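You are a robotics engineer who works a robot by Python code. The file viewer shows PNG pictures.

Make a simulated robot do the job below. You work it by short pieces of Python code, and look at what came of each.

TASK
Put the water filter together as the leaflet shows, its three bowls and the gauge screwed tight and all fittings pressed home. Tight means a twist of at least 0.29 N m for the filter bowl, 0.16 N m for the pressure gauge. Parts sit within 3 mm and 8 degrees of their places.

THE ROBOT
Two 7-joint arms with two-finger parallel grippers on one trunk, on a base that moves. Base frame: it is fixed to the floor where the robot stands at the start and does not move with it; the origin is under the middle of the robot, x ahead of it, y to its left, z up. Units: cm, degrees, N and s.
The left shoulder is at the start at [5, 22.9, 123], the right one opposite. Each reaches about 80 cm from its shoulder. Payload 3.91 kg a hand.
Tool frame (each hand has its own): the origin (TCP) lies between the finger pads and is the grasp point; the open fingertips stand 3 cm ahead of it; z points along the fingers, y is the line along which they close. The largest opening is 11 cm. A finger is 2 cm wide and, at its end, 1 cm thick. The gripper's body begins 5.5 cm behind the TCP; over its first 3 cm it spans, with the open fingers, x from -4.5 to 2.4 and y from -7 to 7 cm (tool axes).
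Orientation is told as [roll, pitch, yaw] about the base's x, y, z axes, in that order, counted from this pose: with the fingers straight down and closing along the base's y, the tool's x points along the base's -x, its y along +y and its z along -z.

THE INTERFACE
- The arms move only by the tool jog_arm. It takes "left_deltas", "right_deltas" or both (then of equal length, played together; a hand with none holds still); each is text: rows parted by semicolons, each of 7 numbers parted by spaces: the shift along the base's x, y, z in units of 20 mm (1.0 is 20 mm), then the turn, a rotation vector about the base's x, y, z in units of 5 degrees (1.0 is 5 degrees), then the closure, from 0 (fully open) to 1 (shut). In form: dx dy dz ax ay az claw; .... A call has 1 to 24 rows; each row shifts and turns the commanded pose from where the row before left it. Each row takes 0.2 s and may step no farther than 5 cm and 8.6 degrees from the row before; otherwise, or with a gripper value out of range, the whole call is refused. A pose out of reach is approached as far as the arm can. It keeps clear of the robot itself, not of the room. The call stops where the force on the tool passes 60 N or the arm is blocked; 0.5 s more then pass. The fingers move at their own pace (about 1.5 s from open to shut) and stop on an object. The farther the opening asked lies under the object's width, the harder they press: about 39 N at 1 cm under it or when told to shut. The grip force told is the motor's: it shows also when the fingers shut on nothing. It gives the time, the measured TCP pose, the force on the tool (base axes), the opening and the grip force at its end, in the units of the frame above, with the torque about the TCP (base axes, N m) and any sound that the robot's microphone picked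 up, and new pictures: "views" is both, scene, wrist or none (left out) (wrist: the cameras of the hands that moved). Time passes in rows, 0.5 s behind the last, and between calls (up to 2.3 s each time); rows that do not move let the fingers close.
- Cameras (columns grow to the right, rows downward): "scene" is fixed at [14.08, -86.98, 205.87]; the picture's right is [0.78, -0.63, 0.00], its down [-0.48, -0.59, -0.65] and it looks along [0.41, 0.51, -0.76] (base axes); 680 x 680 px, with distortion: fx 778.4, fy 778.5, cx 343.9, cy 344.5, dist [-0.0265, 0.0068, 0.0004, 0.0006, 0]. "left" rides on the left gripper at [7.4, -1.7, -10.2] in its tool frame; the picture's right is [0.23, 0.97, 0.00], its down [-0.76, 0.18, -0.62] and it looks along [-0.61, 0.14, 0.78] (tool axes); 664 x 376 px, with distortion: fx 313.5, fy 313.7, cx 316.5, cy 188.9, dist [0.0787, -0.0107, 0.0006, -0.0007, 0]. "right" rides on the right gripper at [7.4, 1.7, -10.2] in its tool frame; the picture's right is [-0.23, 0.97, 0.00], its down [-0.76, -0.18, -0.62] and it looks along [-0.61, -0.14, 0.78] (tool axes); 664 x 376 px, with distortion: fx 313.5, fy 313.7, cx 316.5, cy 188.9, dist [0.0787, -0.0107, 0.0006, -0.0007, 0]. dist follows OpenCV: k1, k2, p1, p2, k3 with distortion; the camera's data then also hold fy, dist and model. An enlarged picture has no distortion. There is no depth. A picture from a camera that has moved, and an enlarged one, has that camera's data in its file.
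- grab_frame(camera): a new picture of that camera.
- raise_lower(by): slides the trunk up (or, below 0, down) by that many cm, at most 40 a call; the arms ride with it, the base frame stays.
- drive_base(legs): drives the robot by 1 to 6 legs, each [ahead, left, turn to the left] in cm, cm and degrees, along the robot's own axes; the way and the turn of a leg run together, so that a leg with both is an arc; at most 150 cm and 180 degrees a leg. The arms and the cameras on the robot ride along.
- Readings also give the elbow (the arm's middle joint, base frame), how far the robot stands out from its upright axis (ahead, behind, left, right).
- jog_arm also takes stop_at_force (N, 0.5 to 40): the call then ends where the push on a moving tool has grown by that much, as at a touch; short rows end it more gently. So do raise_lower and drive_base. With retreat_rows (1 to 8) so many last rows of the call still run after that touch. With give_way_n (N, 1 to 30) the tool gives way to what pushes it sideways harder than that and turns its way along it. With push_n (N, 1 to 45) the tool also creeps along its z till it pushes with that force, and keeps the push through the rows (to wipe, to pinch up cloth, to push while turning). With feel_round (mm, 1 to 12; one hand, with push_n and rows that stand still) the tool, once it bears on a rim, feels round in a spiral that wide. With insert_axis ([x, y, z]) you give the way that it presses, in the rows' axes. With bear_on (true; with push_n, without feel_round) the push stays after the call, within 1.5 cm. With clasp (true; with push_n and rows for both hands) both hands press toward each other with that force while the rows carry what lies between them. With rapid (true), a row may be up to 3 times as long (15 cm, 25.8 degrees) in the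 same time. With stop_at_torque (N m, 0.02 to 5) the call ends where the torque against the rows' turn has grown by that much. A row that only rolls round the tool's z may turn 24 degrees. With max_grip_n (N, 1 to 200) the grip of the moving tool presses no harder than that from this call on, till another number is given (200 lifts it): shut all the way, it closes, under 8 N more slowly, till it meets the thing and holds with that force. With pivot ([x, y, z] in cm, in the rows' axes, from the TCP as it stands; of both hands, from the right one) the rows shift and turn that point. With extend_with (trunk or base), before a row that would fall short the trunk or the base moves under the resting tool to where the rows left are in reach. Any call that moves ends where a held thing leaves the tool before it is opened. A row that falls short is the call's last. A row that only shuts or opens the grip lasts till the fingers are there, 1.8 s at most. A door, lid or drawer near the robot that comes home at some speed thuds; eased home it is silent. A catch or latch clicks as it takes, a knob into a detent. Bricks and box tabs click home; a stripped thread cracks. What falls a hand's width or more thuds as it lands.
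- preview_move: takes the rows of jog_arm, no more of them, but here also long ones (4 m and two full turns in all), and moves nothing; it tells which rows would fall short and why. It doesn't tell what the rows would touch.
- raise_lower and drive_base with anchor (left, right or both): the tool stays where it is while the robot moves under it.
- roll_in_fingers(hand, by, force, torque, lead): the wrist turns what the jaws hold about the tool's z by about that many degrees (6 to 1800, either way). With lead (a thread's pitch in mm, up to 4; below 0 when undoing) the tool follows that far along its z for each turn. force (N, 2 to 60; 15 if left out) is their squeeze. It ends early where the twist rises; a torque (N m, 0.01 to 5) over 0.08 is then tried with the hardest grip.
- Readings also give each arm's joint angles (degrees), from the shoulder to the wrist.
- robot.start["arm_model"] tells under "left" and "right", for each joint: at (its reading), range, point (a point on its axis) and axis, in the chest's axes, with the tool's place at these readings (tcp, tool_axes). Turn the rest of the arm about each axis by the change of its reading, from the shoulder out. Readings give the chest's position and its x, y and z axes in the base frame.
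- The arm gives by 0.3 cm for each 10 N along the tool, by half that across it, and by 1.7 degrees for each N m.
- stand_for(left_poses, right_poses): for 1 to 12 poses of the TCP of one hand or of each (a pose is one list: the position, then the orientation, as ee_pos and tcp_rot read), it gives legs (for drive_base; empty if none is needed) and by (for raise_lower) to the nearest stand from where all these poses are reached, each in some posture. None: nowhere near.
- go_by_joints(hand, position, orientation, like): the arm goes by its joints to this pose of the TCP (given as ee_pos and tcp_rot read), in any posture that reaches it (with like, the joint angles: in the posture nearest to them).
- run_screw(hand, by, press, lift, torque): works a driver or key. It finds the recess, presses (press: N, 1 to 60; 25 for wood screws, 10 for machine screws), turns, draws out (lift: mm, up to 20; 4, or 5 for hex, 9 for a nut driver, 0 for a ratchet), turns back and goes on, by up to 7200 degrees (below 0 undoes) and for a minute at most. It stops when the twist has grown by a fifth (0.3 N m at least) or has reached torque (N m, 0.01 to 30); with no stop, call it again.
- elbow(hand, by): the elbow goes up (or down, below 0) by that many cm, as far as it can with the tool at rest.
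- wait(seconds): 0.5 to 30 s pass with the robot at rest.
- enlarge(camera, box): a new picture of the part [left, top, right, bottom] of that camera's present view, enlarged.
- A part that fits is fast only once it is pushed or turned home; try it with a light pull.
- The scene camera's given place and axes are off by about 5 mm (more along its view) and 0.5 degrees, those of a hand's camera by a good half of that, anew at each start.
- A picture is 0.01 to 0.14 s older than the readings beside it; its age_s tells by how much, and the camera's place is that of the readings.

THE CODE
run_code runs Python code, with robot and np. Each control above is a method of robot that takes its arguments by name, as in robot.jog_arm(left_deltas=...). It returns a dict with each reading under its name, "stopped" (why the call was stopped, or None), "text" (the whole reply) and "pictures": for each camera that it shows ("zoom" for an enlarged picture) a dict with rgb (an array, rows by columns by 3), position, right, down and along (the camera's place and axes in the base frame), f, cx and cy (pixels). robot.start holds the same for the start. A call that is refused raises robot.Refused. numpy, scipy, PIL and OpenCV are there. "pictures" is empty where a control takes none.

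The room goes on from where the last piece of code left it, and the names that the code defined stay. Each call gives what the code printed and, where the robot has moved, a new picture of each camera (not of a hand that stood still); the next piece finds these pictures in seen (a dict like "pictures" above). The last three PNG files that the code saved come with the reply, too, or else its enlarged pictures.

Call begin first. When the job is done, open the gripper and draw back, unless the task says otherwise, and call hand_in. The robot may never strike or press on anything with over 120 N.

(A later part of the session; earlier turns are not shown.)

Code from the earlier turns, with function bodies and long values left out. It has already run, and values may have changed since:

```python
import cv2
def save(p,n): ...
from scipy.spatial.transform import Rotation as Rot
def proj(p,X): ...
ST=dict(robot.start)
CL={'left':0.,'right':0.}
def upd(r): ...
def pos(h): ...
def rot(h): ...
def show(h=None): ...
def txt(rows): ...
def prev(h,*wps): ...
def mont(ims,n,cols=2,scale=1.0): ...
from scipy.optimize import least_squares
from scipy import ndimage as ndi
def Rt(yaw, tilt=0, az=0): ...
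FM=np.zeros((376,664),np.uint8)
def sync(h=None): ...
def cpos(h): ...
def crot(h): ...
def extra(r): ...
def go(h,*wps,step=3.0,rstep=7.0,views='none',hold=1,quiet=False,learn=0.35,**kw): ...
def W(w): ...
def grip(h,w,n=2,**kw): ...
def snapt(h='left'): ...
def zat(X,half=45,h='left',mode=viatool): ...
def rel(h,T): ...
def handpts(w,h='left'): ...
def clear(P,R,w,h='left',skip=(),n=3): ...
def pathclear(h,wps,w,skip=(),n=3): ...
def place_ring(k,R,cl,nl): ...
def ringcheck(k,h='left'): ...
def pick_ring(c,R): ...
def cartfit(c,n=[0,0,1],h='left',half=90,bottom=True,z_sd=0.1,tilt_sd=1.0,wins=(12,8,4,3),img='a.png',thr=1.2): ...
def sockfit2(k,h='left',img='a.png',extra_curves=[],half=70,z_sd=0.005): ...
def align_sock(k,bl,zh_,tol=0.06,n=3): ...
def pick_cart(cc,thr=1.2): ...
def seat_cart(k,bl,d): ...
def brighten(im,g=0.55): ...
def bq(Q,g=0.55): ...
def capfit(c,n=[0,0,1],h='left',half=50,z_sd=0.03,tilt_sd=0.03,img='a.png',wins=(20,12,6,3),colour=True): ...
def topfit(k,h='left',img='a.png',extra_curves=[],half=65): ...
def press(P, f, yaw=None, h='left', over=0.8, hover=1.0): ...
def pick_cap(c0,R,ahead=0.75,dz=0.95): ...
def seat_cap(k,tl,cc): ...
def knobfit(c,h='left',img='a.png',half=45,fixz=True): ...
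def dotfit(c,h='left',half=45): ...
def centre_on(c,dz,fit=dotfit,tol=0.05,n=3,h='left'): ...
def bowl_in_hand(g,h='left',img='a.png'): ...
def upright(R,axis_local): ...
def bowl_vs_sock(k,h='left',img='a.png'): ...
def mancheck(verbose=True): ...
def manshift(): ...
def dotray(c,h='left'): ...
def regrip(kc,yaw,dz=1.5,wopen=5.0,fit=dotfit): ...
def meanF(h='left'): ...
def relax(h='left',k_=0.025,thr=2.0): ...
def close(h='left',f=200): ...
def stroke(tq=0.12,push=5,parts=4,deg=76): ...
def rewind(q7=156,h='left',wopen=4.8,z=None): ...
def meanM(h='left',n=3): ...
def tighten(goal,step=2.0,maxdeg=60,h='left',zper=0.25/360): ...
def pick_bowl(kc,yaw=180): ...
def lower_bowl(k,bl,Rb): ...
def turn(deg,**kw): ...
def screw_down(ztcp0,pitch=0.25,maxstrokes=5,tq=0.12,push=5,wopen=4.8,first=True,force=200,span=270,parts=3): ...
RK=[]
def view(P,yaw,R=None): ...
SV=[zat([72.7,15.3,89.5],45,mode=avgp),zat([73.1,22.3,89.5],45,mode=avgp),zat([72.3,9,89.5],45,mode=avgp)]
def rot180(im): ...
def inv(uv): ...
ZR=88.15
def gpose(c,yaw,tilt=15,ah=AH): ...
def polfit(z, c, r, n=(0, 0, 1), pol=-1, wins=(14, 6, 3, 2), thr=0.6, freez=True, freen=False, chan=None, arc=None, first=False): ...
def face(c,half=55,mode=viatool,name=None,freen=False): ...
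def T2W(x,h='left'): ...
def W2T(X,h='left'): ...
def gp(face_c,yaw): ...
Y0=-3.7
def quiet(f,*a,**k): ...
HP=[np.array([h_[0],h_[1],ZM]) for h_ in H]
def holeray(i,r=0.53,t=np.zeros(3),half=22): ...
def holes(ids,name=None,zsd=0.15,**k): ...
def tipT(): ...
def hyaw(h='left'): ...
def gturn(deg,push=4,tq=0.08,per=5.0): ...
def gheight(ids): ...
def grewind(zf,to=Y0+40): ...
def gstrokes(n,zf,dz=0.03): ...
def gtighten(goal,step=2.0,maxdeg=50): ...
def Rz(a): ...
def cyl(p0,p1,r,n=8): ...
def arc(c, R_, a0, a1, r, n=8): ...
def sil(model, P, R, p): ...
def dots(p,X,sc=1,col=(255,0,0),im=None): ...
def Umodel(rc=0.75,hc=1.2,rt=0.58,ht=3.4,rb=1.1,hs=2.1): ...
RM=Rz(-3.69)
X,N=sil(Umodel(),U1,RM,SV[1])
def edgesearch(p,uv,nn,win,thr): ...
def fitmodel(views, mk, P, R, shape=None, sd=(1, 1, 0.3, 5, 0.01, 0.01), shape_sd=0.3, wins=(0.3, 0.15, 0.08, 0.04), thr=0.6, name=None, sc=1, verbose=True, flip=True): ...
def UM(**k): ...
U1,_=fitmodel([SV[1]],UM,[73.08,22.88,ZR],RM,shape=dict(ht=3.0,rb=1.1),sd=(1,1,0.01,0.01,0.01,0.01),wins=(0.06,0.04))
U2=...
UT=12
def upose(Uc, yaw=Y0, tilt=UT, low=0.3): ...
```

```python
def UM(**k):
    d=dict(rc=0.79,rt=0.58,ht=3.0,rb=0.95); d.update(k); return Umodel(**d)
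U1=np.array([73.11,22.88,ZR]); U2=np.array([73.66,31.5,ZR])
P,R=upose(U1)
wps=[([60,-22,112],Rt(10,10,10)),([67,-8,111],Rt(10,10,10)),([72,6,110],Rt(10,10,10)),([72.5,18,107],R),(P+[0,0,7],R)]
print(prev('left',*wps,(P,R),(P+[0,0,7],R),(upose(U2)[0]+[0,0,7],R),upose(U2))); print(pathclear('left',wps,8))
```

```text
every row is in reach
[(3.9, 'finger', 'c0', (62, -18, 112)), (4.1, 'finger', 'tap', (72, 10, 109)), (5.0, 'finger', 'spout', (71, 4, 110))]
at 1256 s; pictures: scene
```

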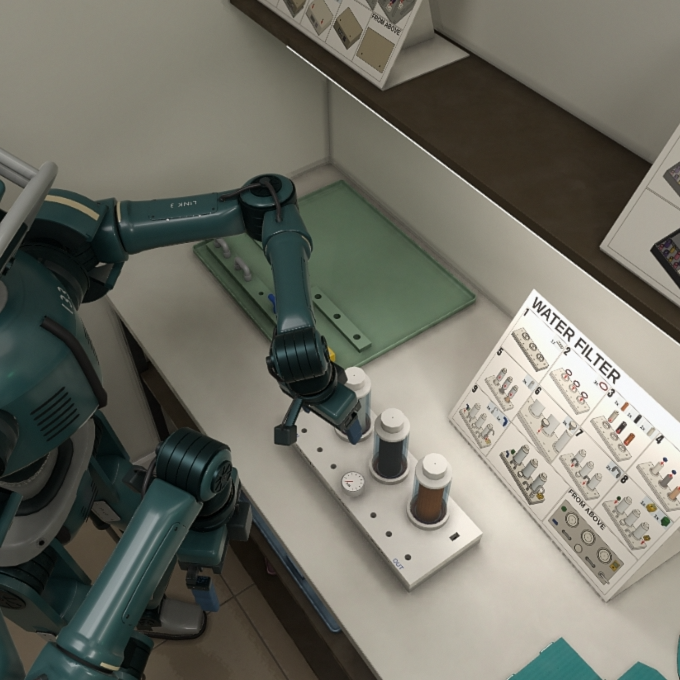

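```python
TO_RACK=wps[:3]
r=go('left',*wps,step=2.5); go('left',(None,None,W(6.6)),hold=3); show('left')
def ufit(Uc,R0=RM,name=None,sd=(1,1,0.15,2,0.01,0.01),mk=UM,half=62,**k):
    z=zat(np.array(Uc)+[0,0,1.2],half); return fitmodel([z],mk,Uc,R0,sd=sd,name=name,**k)
U,RU=ufit(U1,name='a.png',sc=2)
```

```text
left p [72.61 22.81 98.64] r [  0.3 -11.9  -3.7] F [-1.3 -0.2  0. ] M [-0.02  0.01  0.02] w 6.58 g 0.2 q [  85.  124. -106.  116. -104.   61. -141.] el [ 46.  39. 127.]
fit [73.28 22.87 88.1 ] rpy [-0.  -0.  -3.7] {} n 109 mad 0.006
at 1264 s; pictures: scene, left, a.png
```

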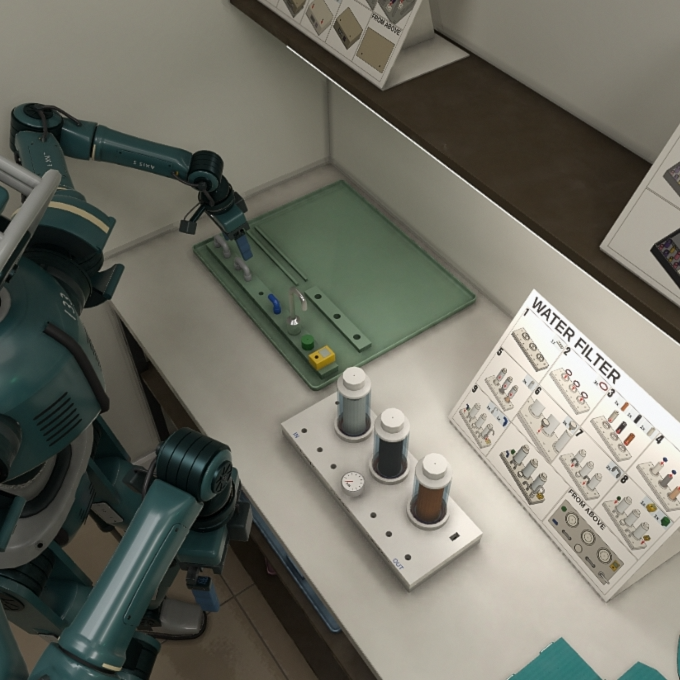

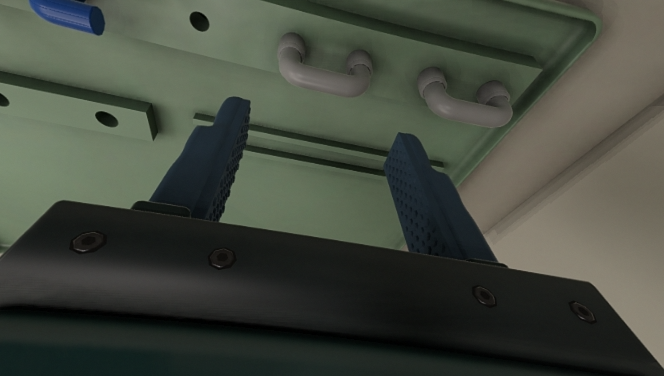

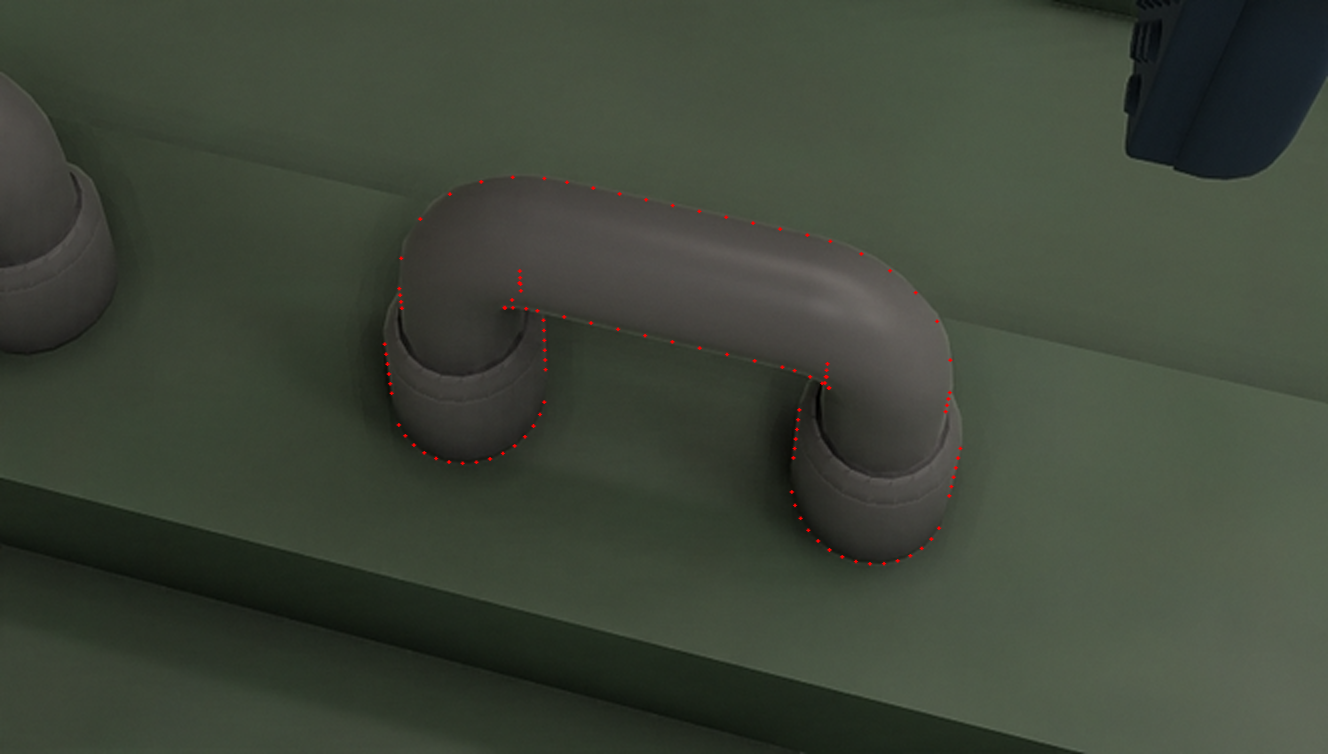

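```python
def upick_approach(U):
    P,R=upose(U); r=go('left',(rel('left',P+[0,0,1.8]),),step=1.0,stop_at_force=4,learn=0,hold=2); assert not r['stopped']
    U,RU=ufit(U,wins=(0.2,0.1,0.05)); P,R=upose(U); d=P-pos('left'); print('need',d)
    r=go('left',(cpos('left')+[d[0],d[1],0],),(cpos('left')+d,),step=0.5,stop_at_force=4,learn=0,hold=2); assert not r['stopped']
    U,RU=ufit(U,name='a.png',sc=2,wins=(0.2,0.1,0.05)); P,R=upose(U); d=P-pos('left'); print('need',d); show('left'); return U,d
U,d=upick_approach(U)
```

```text
fit [73.18 22.91 88.07] rpy [-0.  -0.  -3.8] {} n 111 mad 0.006
need [ 0.12 -0.06 -1.82]
fit [73.15 22.95 88.08] rpy [-0.  -0.  -3.7] {} n 111 mad 0.005
need [-0.01  0.01  0.11]
left p [72.62 22.97 91.41] r [  0.3 -11.9  -3.7] F [ 0.6  0.2 -0.5] M [-0.03  0.   -0.02] w 6.58 g 0.1 q [  84.  117. -119.  110. -110.   48. -136.] el [ 49.  38. 127.]
at 1268 s; pictures: scene, left, a.png
```

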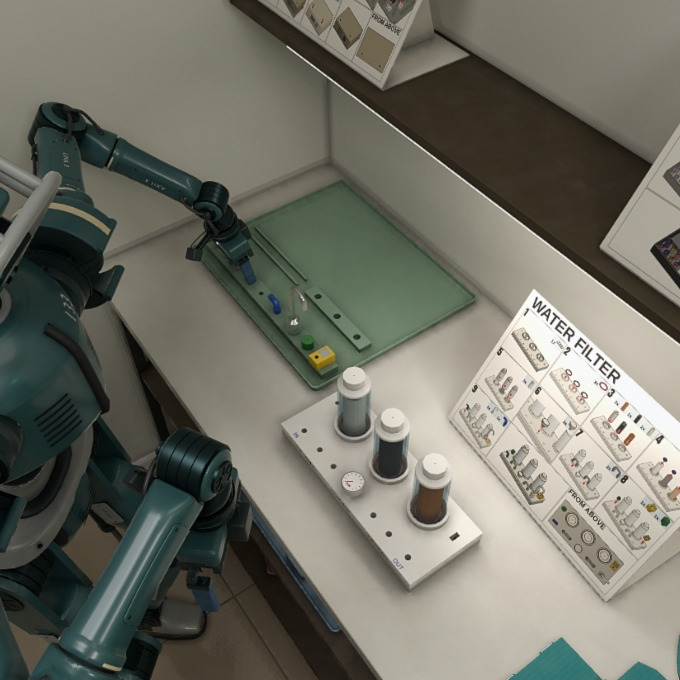

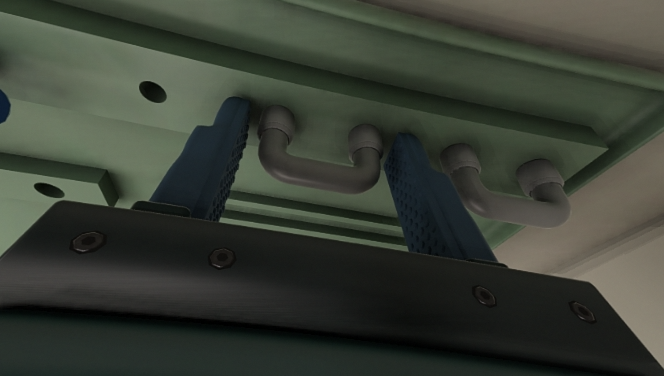

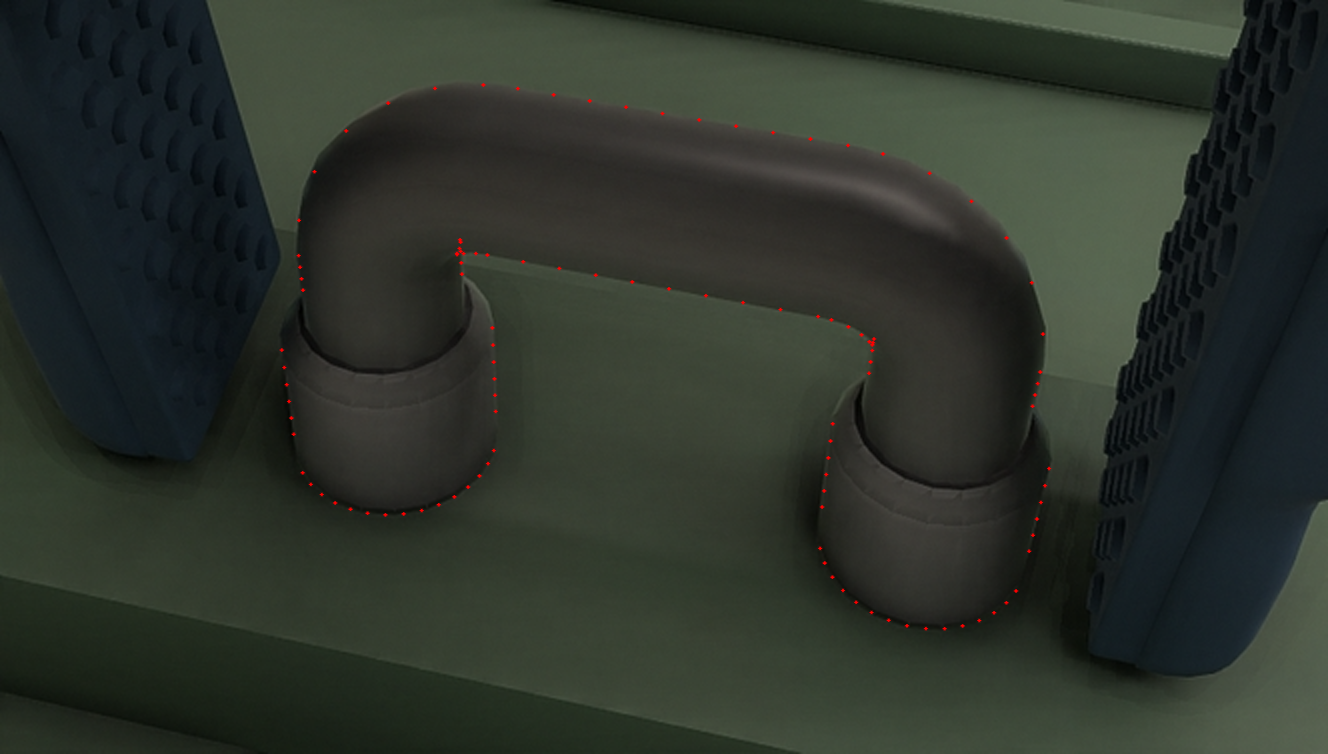

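```python
go('left',(cpos('left')+[0,0,0.08],),learn=0)
close(f=200); show('left')
U,RU=ufit(U,wins=(0.15,0.08,0.05),sd=(1,1,0.3,3,3,3)); UTL=W2T(U); print(UTL)
def lift(h1=1.6,h2=2.5,f=8):
    r=go('left',(cpos('left')+[0,0,h1],),step=0.3,stop_at_force=f,learn=0); show('left')
    if not r['stopped']: r=go('left',(cpos('left')+[0,0,h2],),step=0.7,stop_at_force=f,learn=0); show('left')
    return r
r=lift()
U,RU=ufit(T2W(UTL),RU,wins=(0.15,0.08,0.05),sd=(1,1,0.3,3,3,3),name='a.png',sc=2); UTL=W2T(U); URL=rot('left').T@RU; print(UTL)
```

```text
left p [72.58 22.9  91.48] r [  0.3 -11.9  -3.7] F [-0.4  0.2  0.2] M [ 0.01 -0.02  0.03] w 5.62 g 38.2 q [  84.  117. -119.  110. -110.   48. -136.] el [ 48.  38. 126.]
fit [73.12 22.88 88.07] rpy [-0.1 -0.4 -3.7] {} n 111 mad 0.007
[0.17 0.   3.45]
left p [72.81 22.98 93.12] r [  0.3 -11.9  -3.6] F [-0.7 -0.5 -0.4] M [-0.02  0.    0.  ] w 5.62 g 38.8 q [  85.  119. -116.  112. -109.   52. -138.] el [ 48.  39. 127.]
left p [72.83 22.95 95.56] r [  0.2 -11.8  -3.7] F [-0.5  0.8 -0.4] M [ 0.01  0.01 -0.03] w 5.62 g 38.9 q [  84.  121. -110.  114. -106.   56. -140.] el [ 47.  39. 127.]
fit [73.36 22.93 92.18] rpy [-0.  -0.3 -3.9] {} n 111 mad 0.008
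[0.18 0.01 3.42]
at 1273 s; pictures: scene, left, a.png
```

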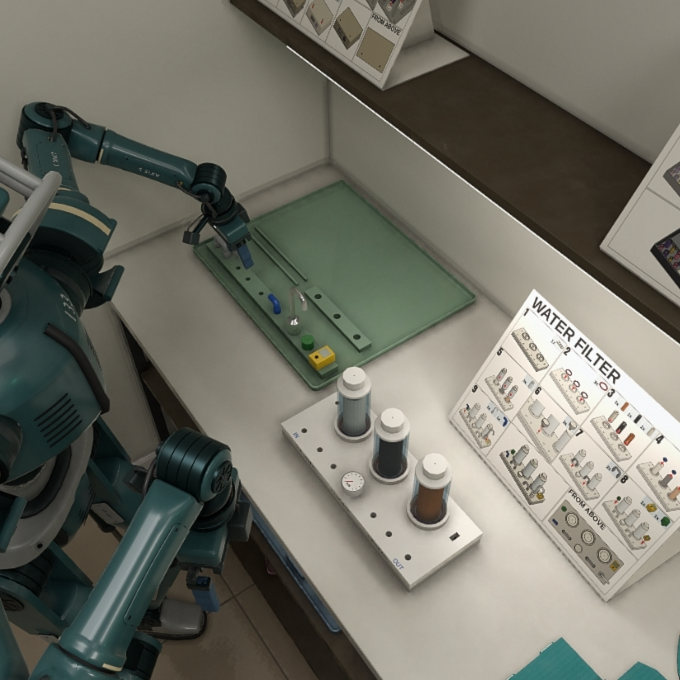

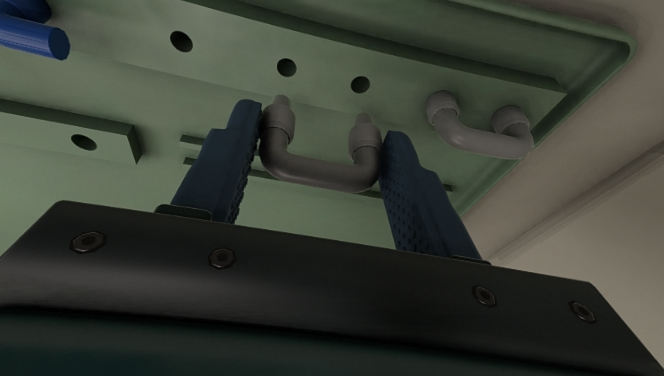

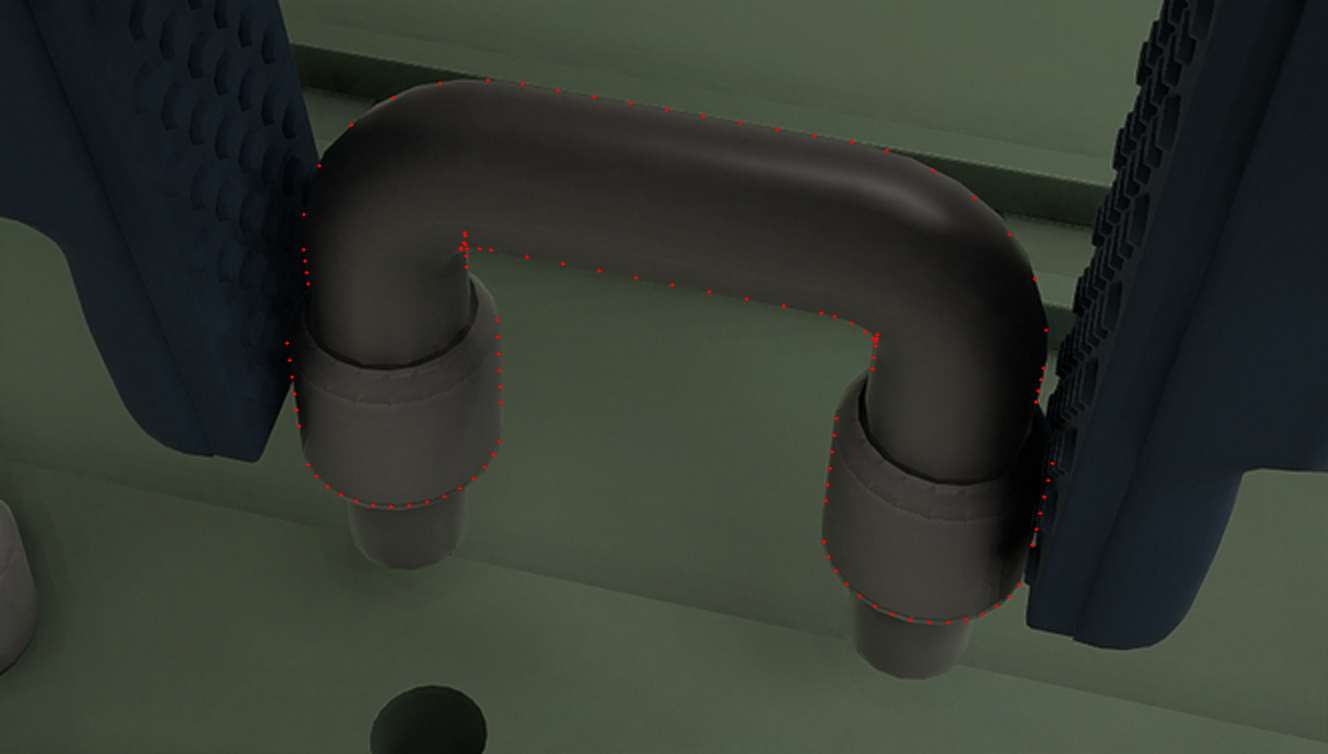

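```python
HELD={'TL':UTL,'RL':URL}
def toolfor(Pp,Rp=RM):
    R=Rp@HELD['RL'].T; return np.array(Pp)-R@HELD['TL'],R
def heldpose(): return T2W(HELD['TL']),rot('left')@HELD['RL']
TG=(HP[1]+HP[2])/2
P,R=toolfor(TG+[0,0,4])
wps=[([72.5,20,110],R),([72,6,112],R),([67,-8,113],R),([58,-20,113],R),([P[0]-1.0,P[1],111],R),(P,R)]
print(prev('left',*wps)); print(pathclear('left',wps,5.7))
r=go('left',*wps[:-1],step=2.5); r=go('left',wps[-1],step=1.5,stop_at_force=5); go('left',(None,),hold=2); show('left')
t=holes([1,2],'b.png'); Pp,Rp=heldpose(); print(Pp-TG-t,Rot.from_matrix(Rp@RM.T).as_rotvec(degrees=True))
save(snapt(),'a.png')
```

```text
every row is in reach
[(2.1, 'body', 'c0', (57, -26, 97)), (2.1, 'body', 'c1', (57, -26, 97)), (6.6, 'finger', 'tap', (72, 8, 112))]
left p [ 57.19 -26.21  96.89] r [  0.  -11.4  -3.6] F [-0.2 -0.1 -0.6] M [ 0.01  0.   -0.02] w 5.62 g 38.7 q [  75.   32.  -93.  104. -116.   87.  -64.] el [ 66.   1. 120.]
manifold offset [-0.05  0.03 -0.08] res [0.006, 0.006]
[0.06 0.07 3.92] [-0.23  0.08 -0.18]
at 1286 s; pictures: scene, left, b.png, a.png
```

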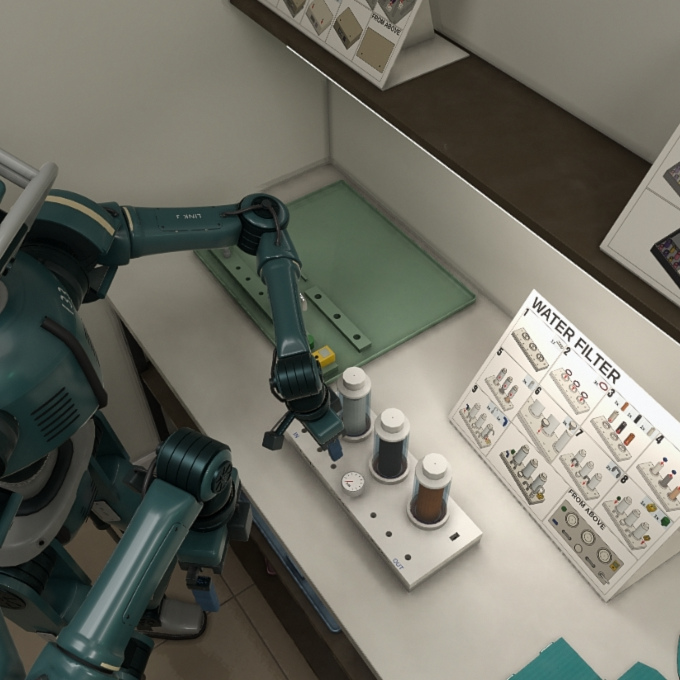

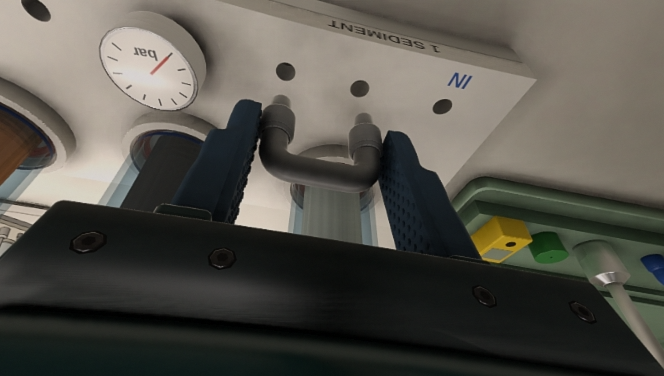

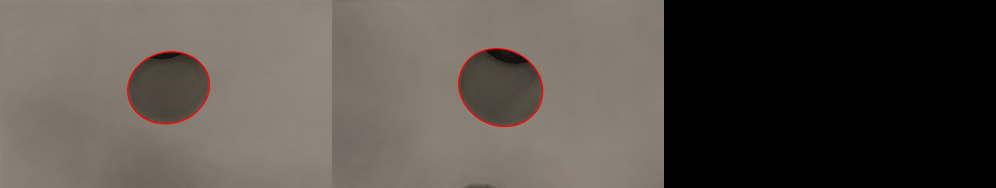

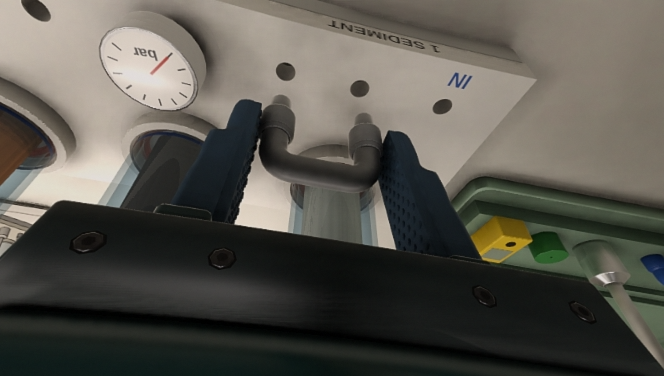

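```python
def align(TG,ids,h,n=4,tol=0.04,**k):
    for i in range(n):
        t=quiet(holes,ids,**k); Pp,Rp=heldpose(); d=TG+t+[0,0,h]-Pp; print('need',np.round(d,3),'offset',np.round(t,2))
        if np.hypot(*d[:2])<tol and abs(d[2])<0.25: break
        r=go('left',(cpos('left')+d*[0.9,0.9,1],),step=0.7,learn=0,hold=2,stop_at_force=4); assert not r['stopped']
    return t,d
def down(dz,f,step=0.1,hold=0,**k):
    r=go('left',(cpos('left')+[0,0,-dz],),step=step,learn=0,hold=hold,stop_at_force=f,**k); show('left'); print('  part rel',np.round(heldpose()[0]-TG,2)); return r
t,d=align(TG,[0,1,2],2.4)
r=down(0.8,3,step=0.3)
z1=zat(TG+[0,0,1],45)
r=down(1.9,4)
z2=zat(TG+[0,0,1],45); mont([rot180(z1['rgb']),rot180(z2['rgb'])],'a.png',2)
```

```text
need [-0.05 -0.07 -1.54] offset [-0.04  0.03 -0.1 ]
need [ 0.04  0.   -0.07] offset [ 0.01  0.02 -0.02]
need [ 0.04  0.   -0.06] offset [-0.    0.02 -0.03]
need [ 0.02 -0.06  0.  ] offset [-0.05  0.    0.01]
left p [ 57.2  -26.4   94.76] r [  0.  -11.3  -3.6] F [ 0.2 -0.3 -1.1] M [-0.01 -0.01  0.01] w 5.62 g 38.5 q [  72.   31.  -94.  102. -118.   85.  -64.] el [ 65.   1. 119.]
  part rel [ 0.02 -0.09  1.71]
  >> stopped in row 7 (left hand): the force on the tool changed by as much as was asked; the commanded pose now lies on the row's line, as far along as the tool got
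left p [ 57.14 -26.31  94.28] r [  0.1 -11.3  -3.6] F [-0.1  1.   0.4] M [0.04 0.03 0.  ] w 5.62 g 38.9 q [  72.   31.  -95.  101. -118.   84.  -64.] el [ 66.   1. 119.]
  part rel [-0.04  0.    1.23]
at 1292 s; pictures: scene, left, a.png
```

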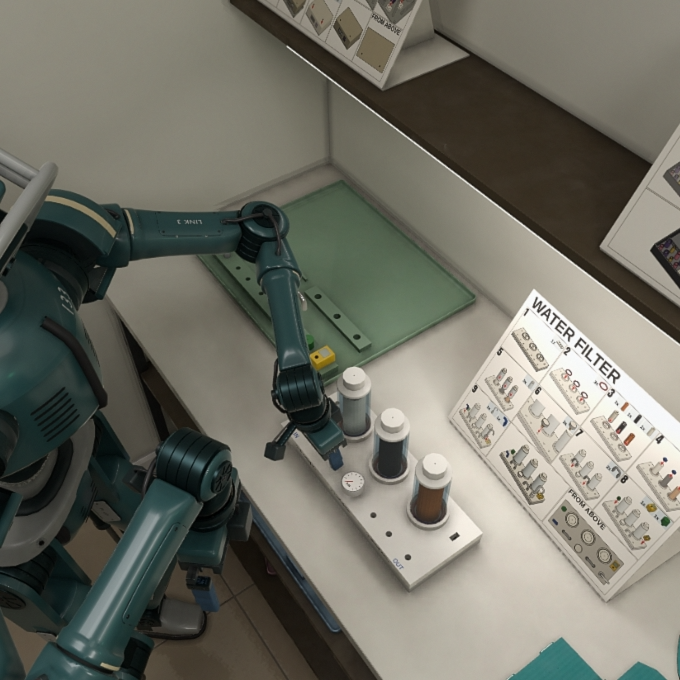

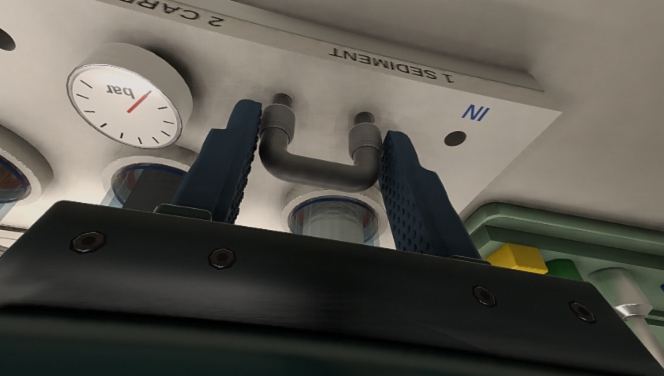

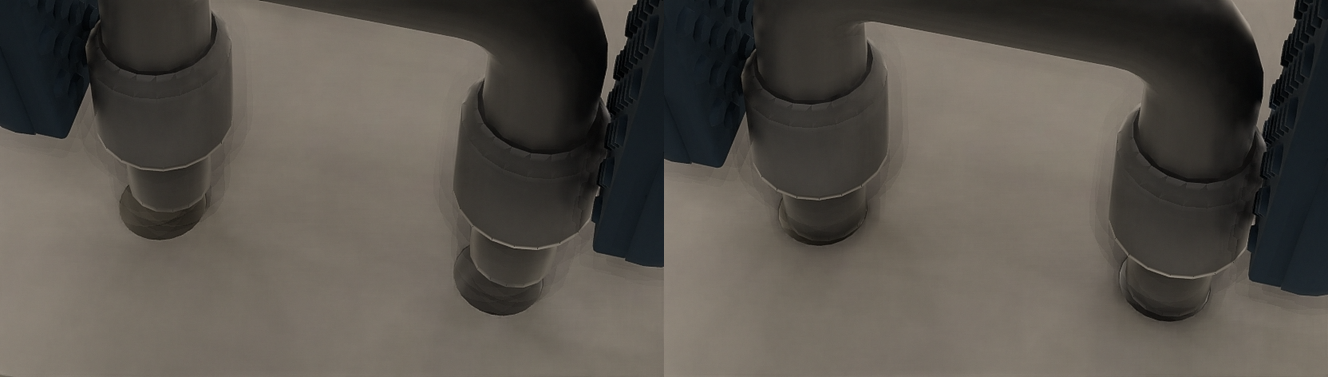

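```python
def feel(f=8,mm=2):
    r=upd(robot.jog_arm(left_deltas=txt([[0,0,0,0,0,0,CL['left']]]*3),push_n=f,feel_round=mm,insert_axis=[0,0,-1])); sync('left')
    print(extra(r)); show('left'); print('  part rel',np.round(heldpose()[0]-TG,2)); return r
r=feel(8,2)
z3=zat(TG+[0,0,1],45); mont([rot180(z2['rgb']),rot180(z3['rgb'])],'a.png',2)
```

```text
the left tool went since the first touch: [-0.06, 0.03, 0.01] | heard: snap | stopped in row 3 (left hand): it sank and bears again, or is held from two sides; the commanded pose is now the measured one
left p [ 57.04 -26.29  93.22] r [  0.1 -11.6  -3.6] F [ 0.3 -0.7 -0.2] M [ 0.01  0.   -0.03] w 5.62 g 39.2 q [  71.   31.  -96.  100. -120.   84.  -64.] el [ 65.   1. 119.]
  part rel [-0.12  0.02  0.17]
at 1295 s; pictures: scene, left, a.png
```

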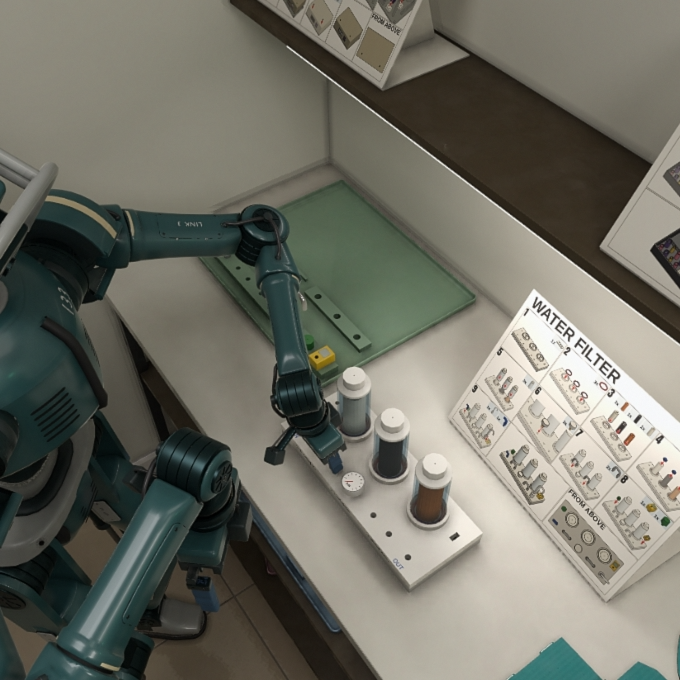

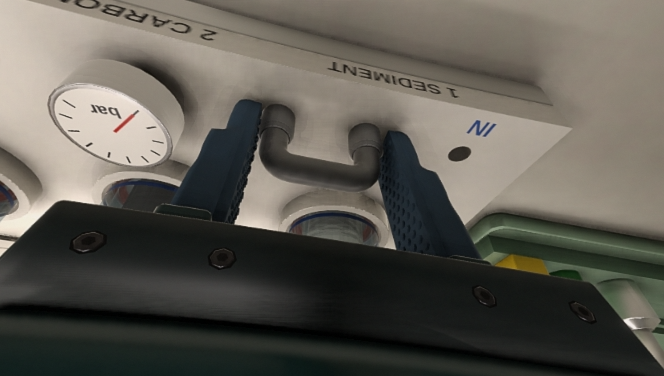

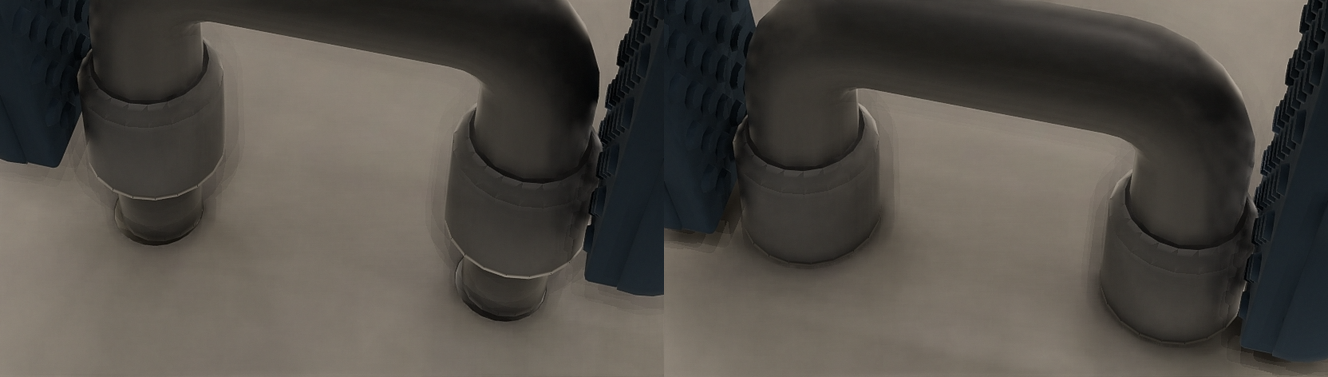

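```python
def presshome(f=16):
    r=down(0.8,f,step=0.06); 
    return r
def pulltest(f=3.5):
    upd(robot.wait(seconds=0.5)); F0=np.array(ST['left_mean force']); p0=pos('left').copy(); log=[]
    for i in range(10):
        r=go('left',(cpos('left')+[0,0,0.05],),learn=0,hold=2); log.append(ST['left_mean force'][2])
        if log[-1]<-f: break
    print('pull',F0[2],log,'moved',np.round(pos('left')-p0,2))
    go('left',(cpos('left')+[0,0,log[-1]*0.03],),learn=0,hold=2); print('  rest',ST['left_mean force'])
r=presshome(16)
pulltest()
t=holes([0],zsd=0.03); Pp,Rp=heldpose(); U,RU=ufit(Pp,Rp,wins=(0.15,0.08,0.05),sd=(1,1,0.3,3,3,3),name='a.png',sc=2); print(U-TG-t)
```

```text
>> stopped in row 13 (left hand): the force on the tool changed by as much as was asked; the commanded pose now lies on the row's line, as far along as the tool got
left p [ 57.05 -26.3   93.22] r [  0.2 -11.6  -3.6] F [-1.9  2.1  3.4] M [ 0.   -0.04 -0.03] w 5.62 g 38.9 q [  71.   31.  -96.  100. -120.   84.  -64.] el [ 66.   0. 118.]
  part rel [-0.11  0.02  0.17]
pull 2.81 [1.06, -0.25, -2.87, -3.34, -5.43] moved [0.   0.01 0.  ]
  rest [-0.92, -0.07, -3.62]
manifold offset [-0.03  0.1   0.  ] res [0.0]
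fit [ 57.58 -26.31  89.82] rpy [ 0.  -0.5 -3.5] {} n 112 mad 0.006
[-0.07 -0.07  0.16]
at 1302 s; pictures: scene, a.png
```

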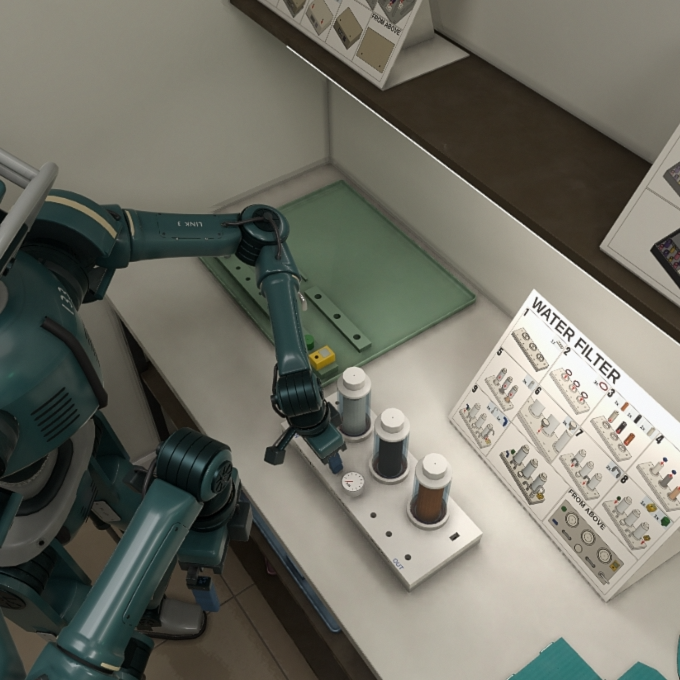

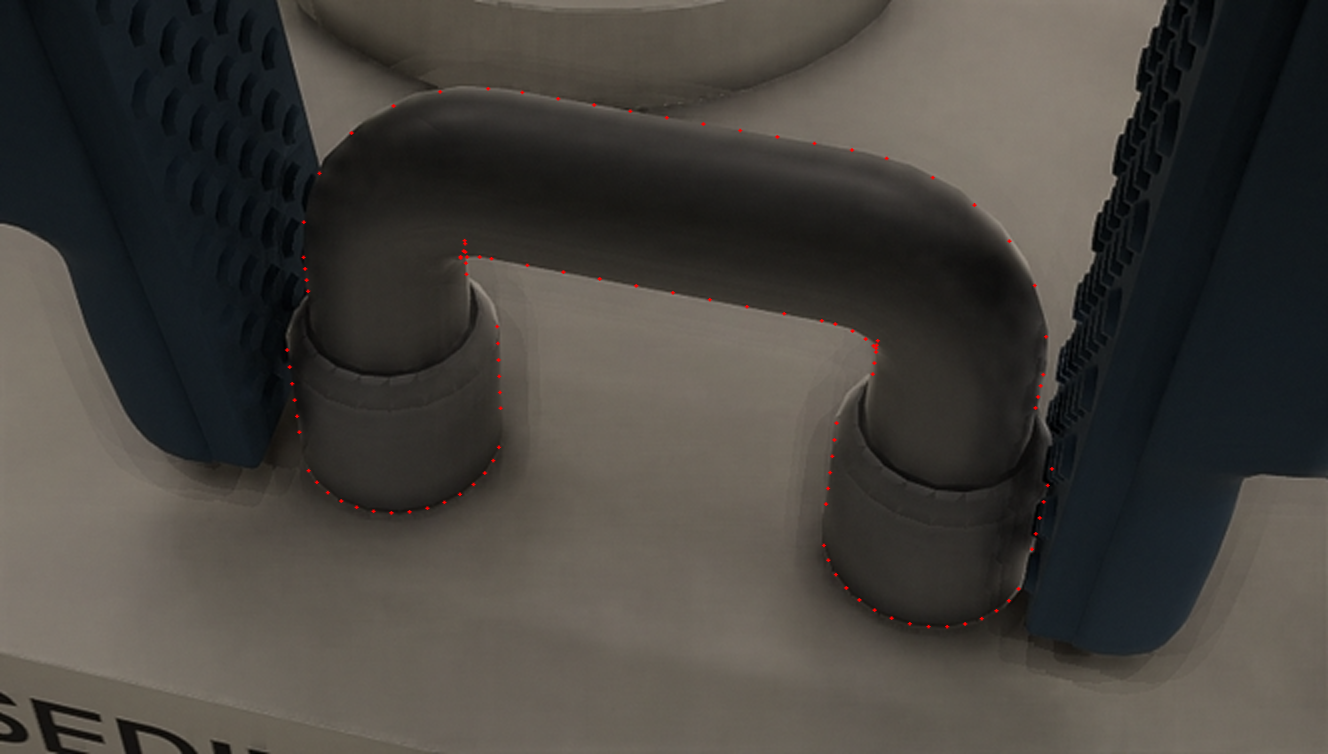

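```python
go('left',(cpos('left')+[0,0,-0.1],),learn=0,hold=1)
grip('left',6.6,n=3); sync('left')
for dz in (3.5,2,2):
    r=go('left',(cpos('left')+[-0.1*dz,0,dz],),step=1.0,stop_at_force=5,hold=2,learn=0)
    t=quiet(holes,[0],zsd=0.01); U,RU=quiet(ufit,TG,RM,wins=(0.2,0.1,0.05),sd=(1,1,0.3,3,3,3)); print(U-TG,t)
g=face(HP[3]+[0,0,2.68],name='a.png') 
P,R=upose(U2)
wps=[([56,-26,111],Rt(5,10,5))]+TO_RACK[1:]+[([73,22,107],R),(P+[0,0,7],R)]
print(prev('left',*wps)); print(pathclear('left',wps,6.6))
r=go('left',*wps,step=2.5); go('left',(None,),hold=2); show('left')
U,RU=ufit(U2)
U,d=upick_approach(U)
```

```text
[ 0.04 -0.01  0.01] [ 0.01 -0.03  0.  ]
[0.06 0.01 0.04] [ 0.06  0.02 -0.  ]
[-0.01  0.01  0.02] [-0.02  0.01  0.  ]
polfit [ 57.19 -34.21  92.47] lean [0. 0.] n 82 mad 0.03
every row is in reach
[(3.6, 'finger', 'c0', (60, -19, 111)), (4.5, 'finger', 'tap', (72, 8, 110)), (5.0, 'body', 'c1', (56, -26, 103))]
left p [73.01 31.26 98.59] r [  0.1 -12.1  -3.7] F [ 0.4 -0.7  0.9] M [ 0.02  0.04 -0.03] w 6.65 g 0.0 q [  81.  128. -107.  105.  -96.   54. -160.] el [ 43.  40. 129.]
fit [73.71 31.73 88.04] rpy [-0.  -0.  -3.7] {} n 111 mad 0.007
fit [73.77 31.86 87.94] rpy [-0.  -0.  -3.7] {} n 108 mad 0.007
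need [-0.07 -0.03 -1.86]
fit [73.75 31.92 87.95] rpy [-0.  -0.  -3.6] {} n 112 mad 0.007
need [ 0.    0.   -0.01]
left p [73.21 31.95 91.4 ] r [  0.1 -12.2  -3.7] F [-0.7  0.2  0.3] M [ 0.01  0.01 -0.01] w 6.65 g 0.0 q [  86.  122. -122.   98.  -99.   43. -159.] el [ 46.  39. 127.]
at 1321 s; pictures: scene, left, a.png
```

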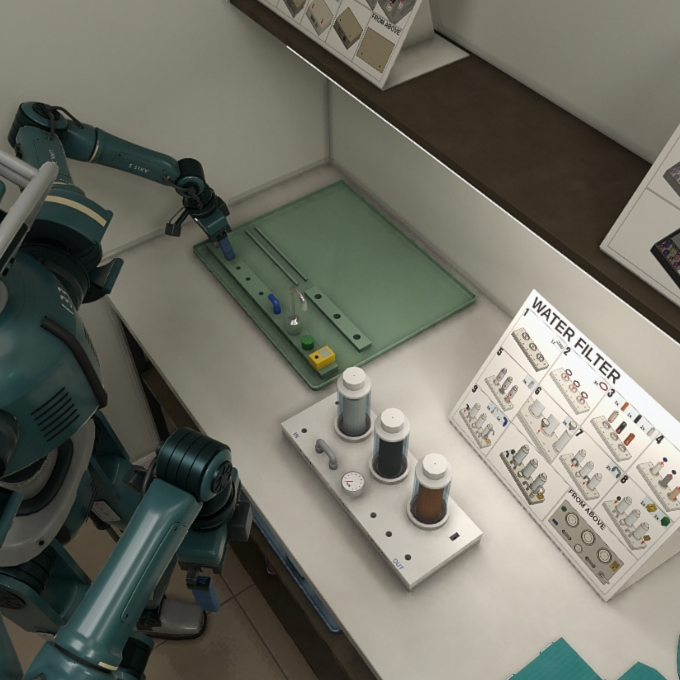

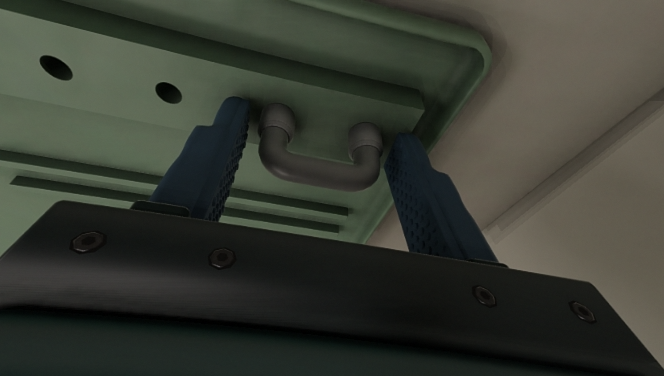

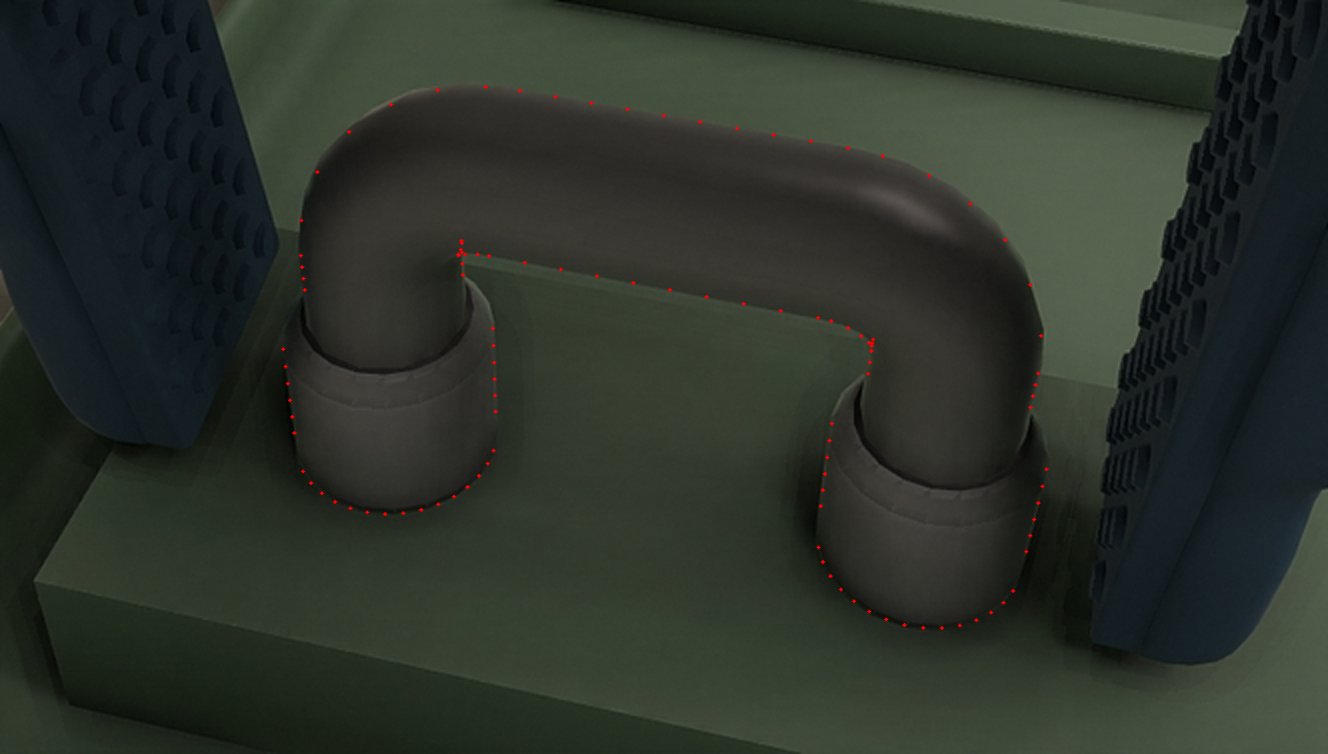

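```python
close(f=200); show('left')
U,RU=ufit(U,wins=(0.15,0.08,0.05),sd=(1,1,0.3,3,3,3)); UTL=W2T(U)
r=lift(); assert not r['stopped']
U,RU=ufit(T2W(UTL),RU,wins=(0.15,0.08,0.05),sd=(1,1,0.3,3,3,3),name='b.png',sc=1); HELD={'TL':W2T(U),'RL':rot('left').T@RU}; print(HELD['TL'])
TG=(HP[4]+HP[5])/2
P,R=toolfor(TG+[0,0,4])
wps=[([73,24,108],R),([72,6,112],R),([67,-8,113],R),([58,-20,113],R),([P[0]-1.0,P[1],111],R),(P,R)]
pv=prev('left',*wps,(P-[0,0,4.5],R)); print(pv); print(pathclear('left',wps,5.7)); assert pv=='every row is in reach'
r=go('left',*wps[:-1],step=2.5); r=go('left',wps[-1],step=1.5,stop_at_force=5); go('left',(None,),hold=2); show('left')
t=holes([4,5,6]); Pp,Rp=heldpose(); print(Pp-TG-t,Rot.from_matrix(Rp@RM.T).as_rotvec(degrees=True))
save(snapt(),'a.png')
```

```text
left p [73.22 31.96 91.38] r [  0.1 -12.2  -3.7] F [0.3 0.1 0.4] M [ 0.    0.01 -0.01] w 5.61 g 38.9 q [  86.  122. -122.   98.  -99.   43. -159.] el [ 46.  39. 127.]
fit [73.77 31.92 87.99] rpy [-0.3 -1.3 -3.8] {} n 111 mad 0.008
left p [73.1  32.02 93.08] r [  0.1 -12.1  -3.7] F [-0.2  0.5 -0.4] M [ 0.02 -0.01  0.01] w 5.61 g 38.7 q [  85.  124. -118.  100.  -98.   46. -159.] el [ 45.  39. 128.]
left p [73.11 31.96 95.56] r [  0.1 -12.1  -3.7] F [0.3 0.1 0.4] M [ 0.01  0.01 -0.01] w 5.61 g 39.2 q [  82.  126. -113.  102.  -96.   49. -160.] el [ 44.  40. 129.]
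fit [73.63 31.94 92.16] rpy [-0.1 -0.5 -4. ] {} n 110 mad 0.006
[0.21 0.01 3.43]
every row is in reach
[(2.1, 'body', 'c2', (56, -42, 97)), (2.2, 'body', 'c1', (56, -42, 97)), (6.0, 'finger', 'c0', (61, -17, 113))]
left p [ 56.23 -42.04  97.09] r [  0.1 -11.6  -3.7] F [-0.1 -0.3  0.4] M [-0.01 -0.03 -0.01] w 5.61 g 38.9 q [  80.    3.  -96.   61. -107.   82.  -77.] el [ 58. -13. 121.]
manifold offset [ 0.06 -0.01 -0.09] res [0.007, 0.002, 0.01]
[-0.    0.05  4.11] [-0.05  0.05 -0.27]
at 1340 s; pictures: scene, left, b.png, a.png
```

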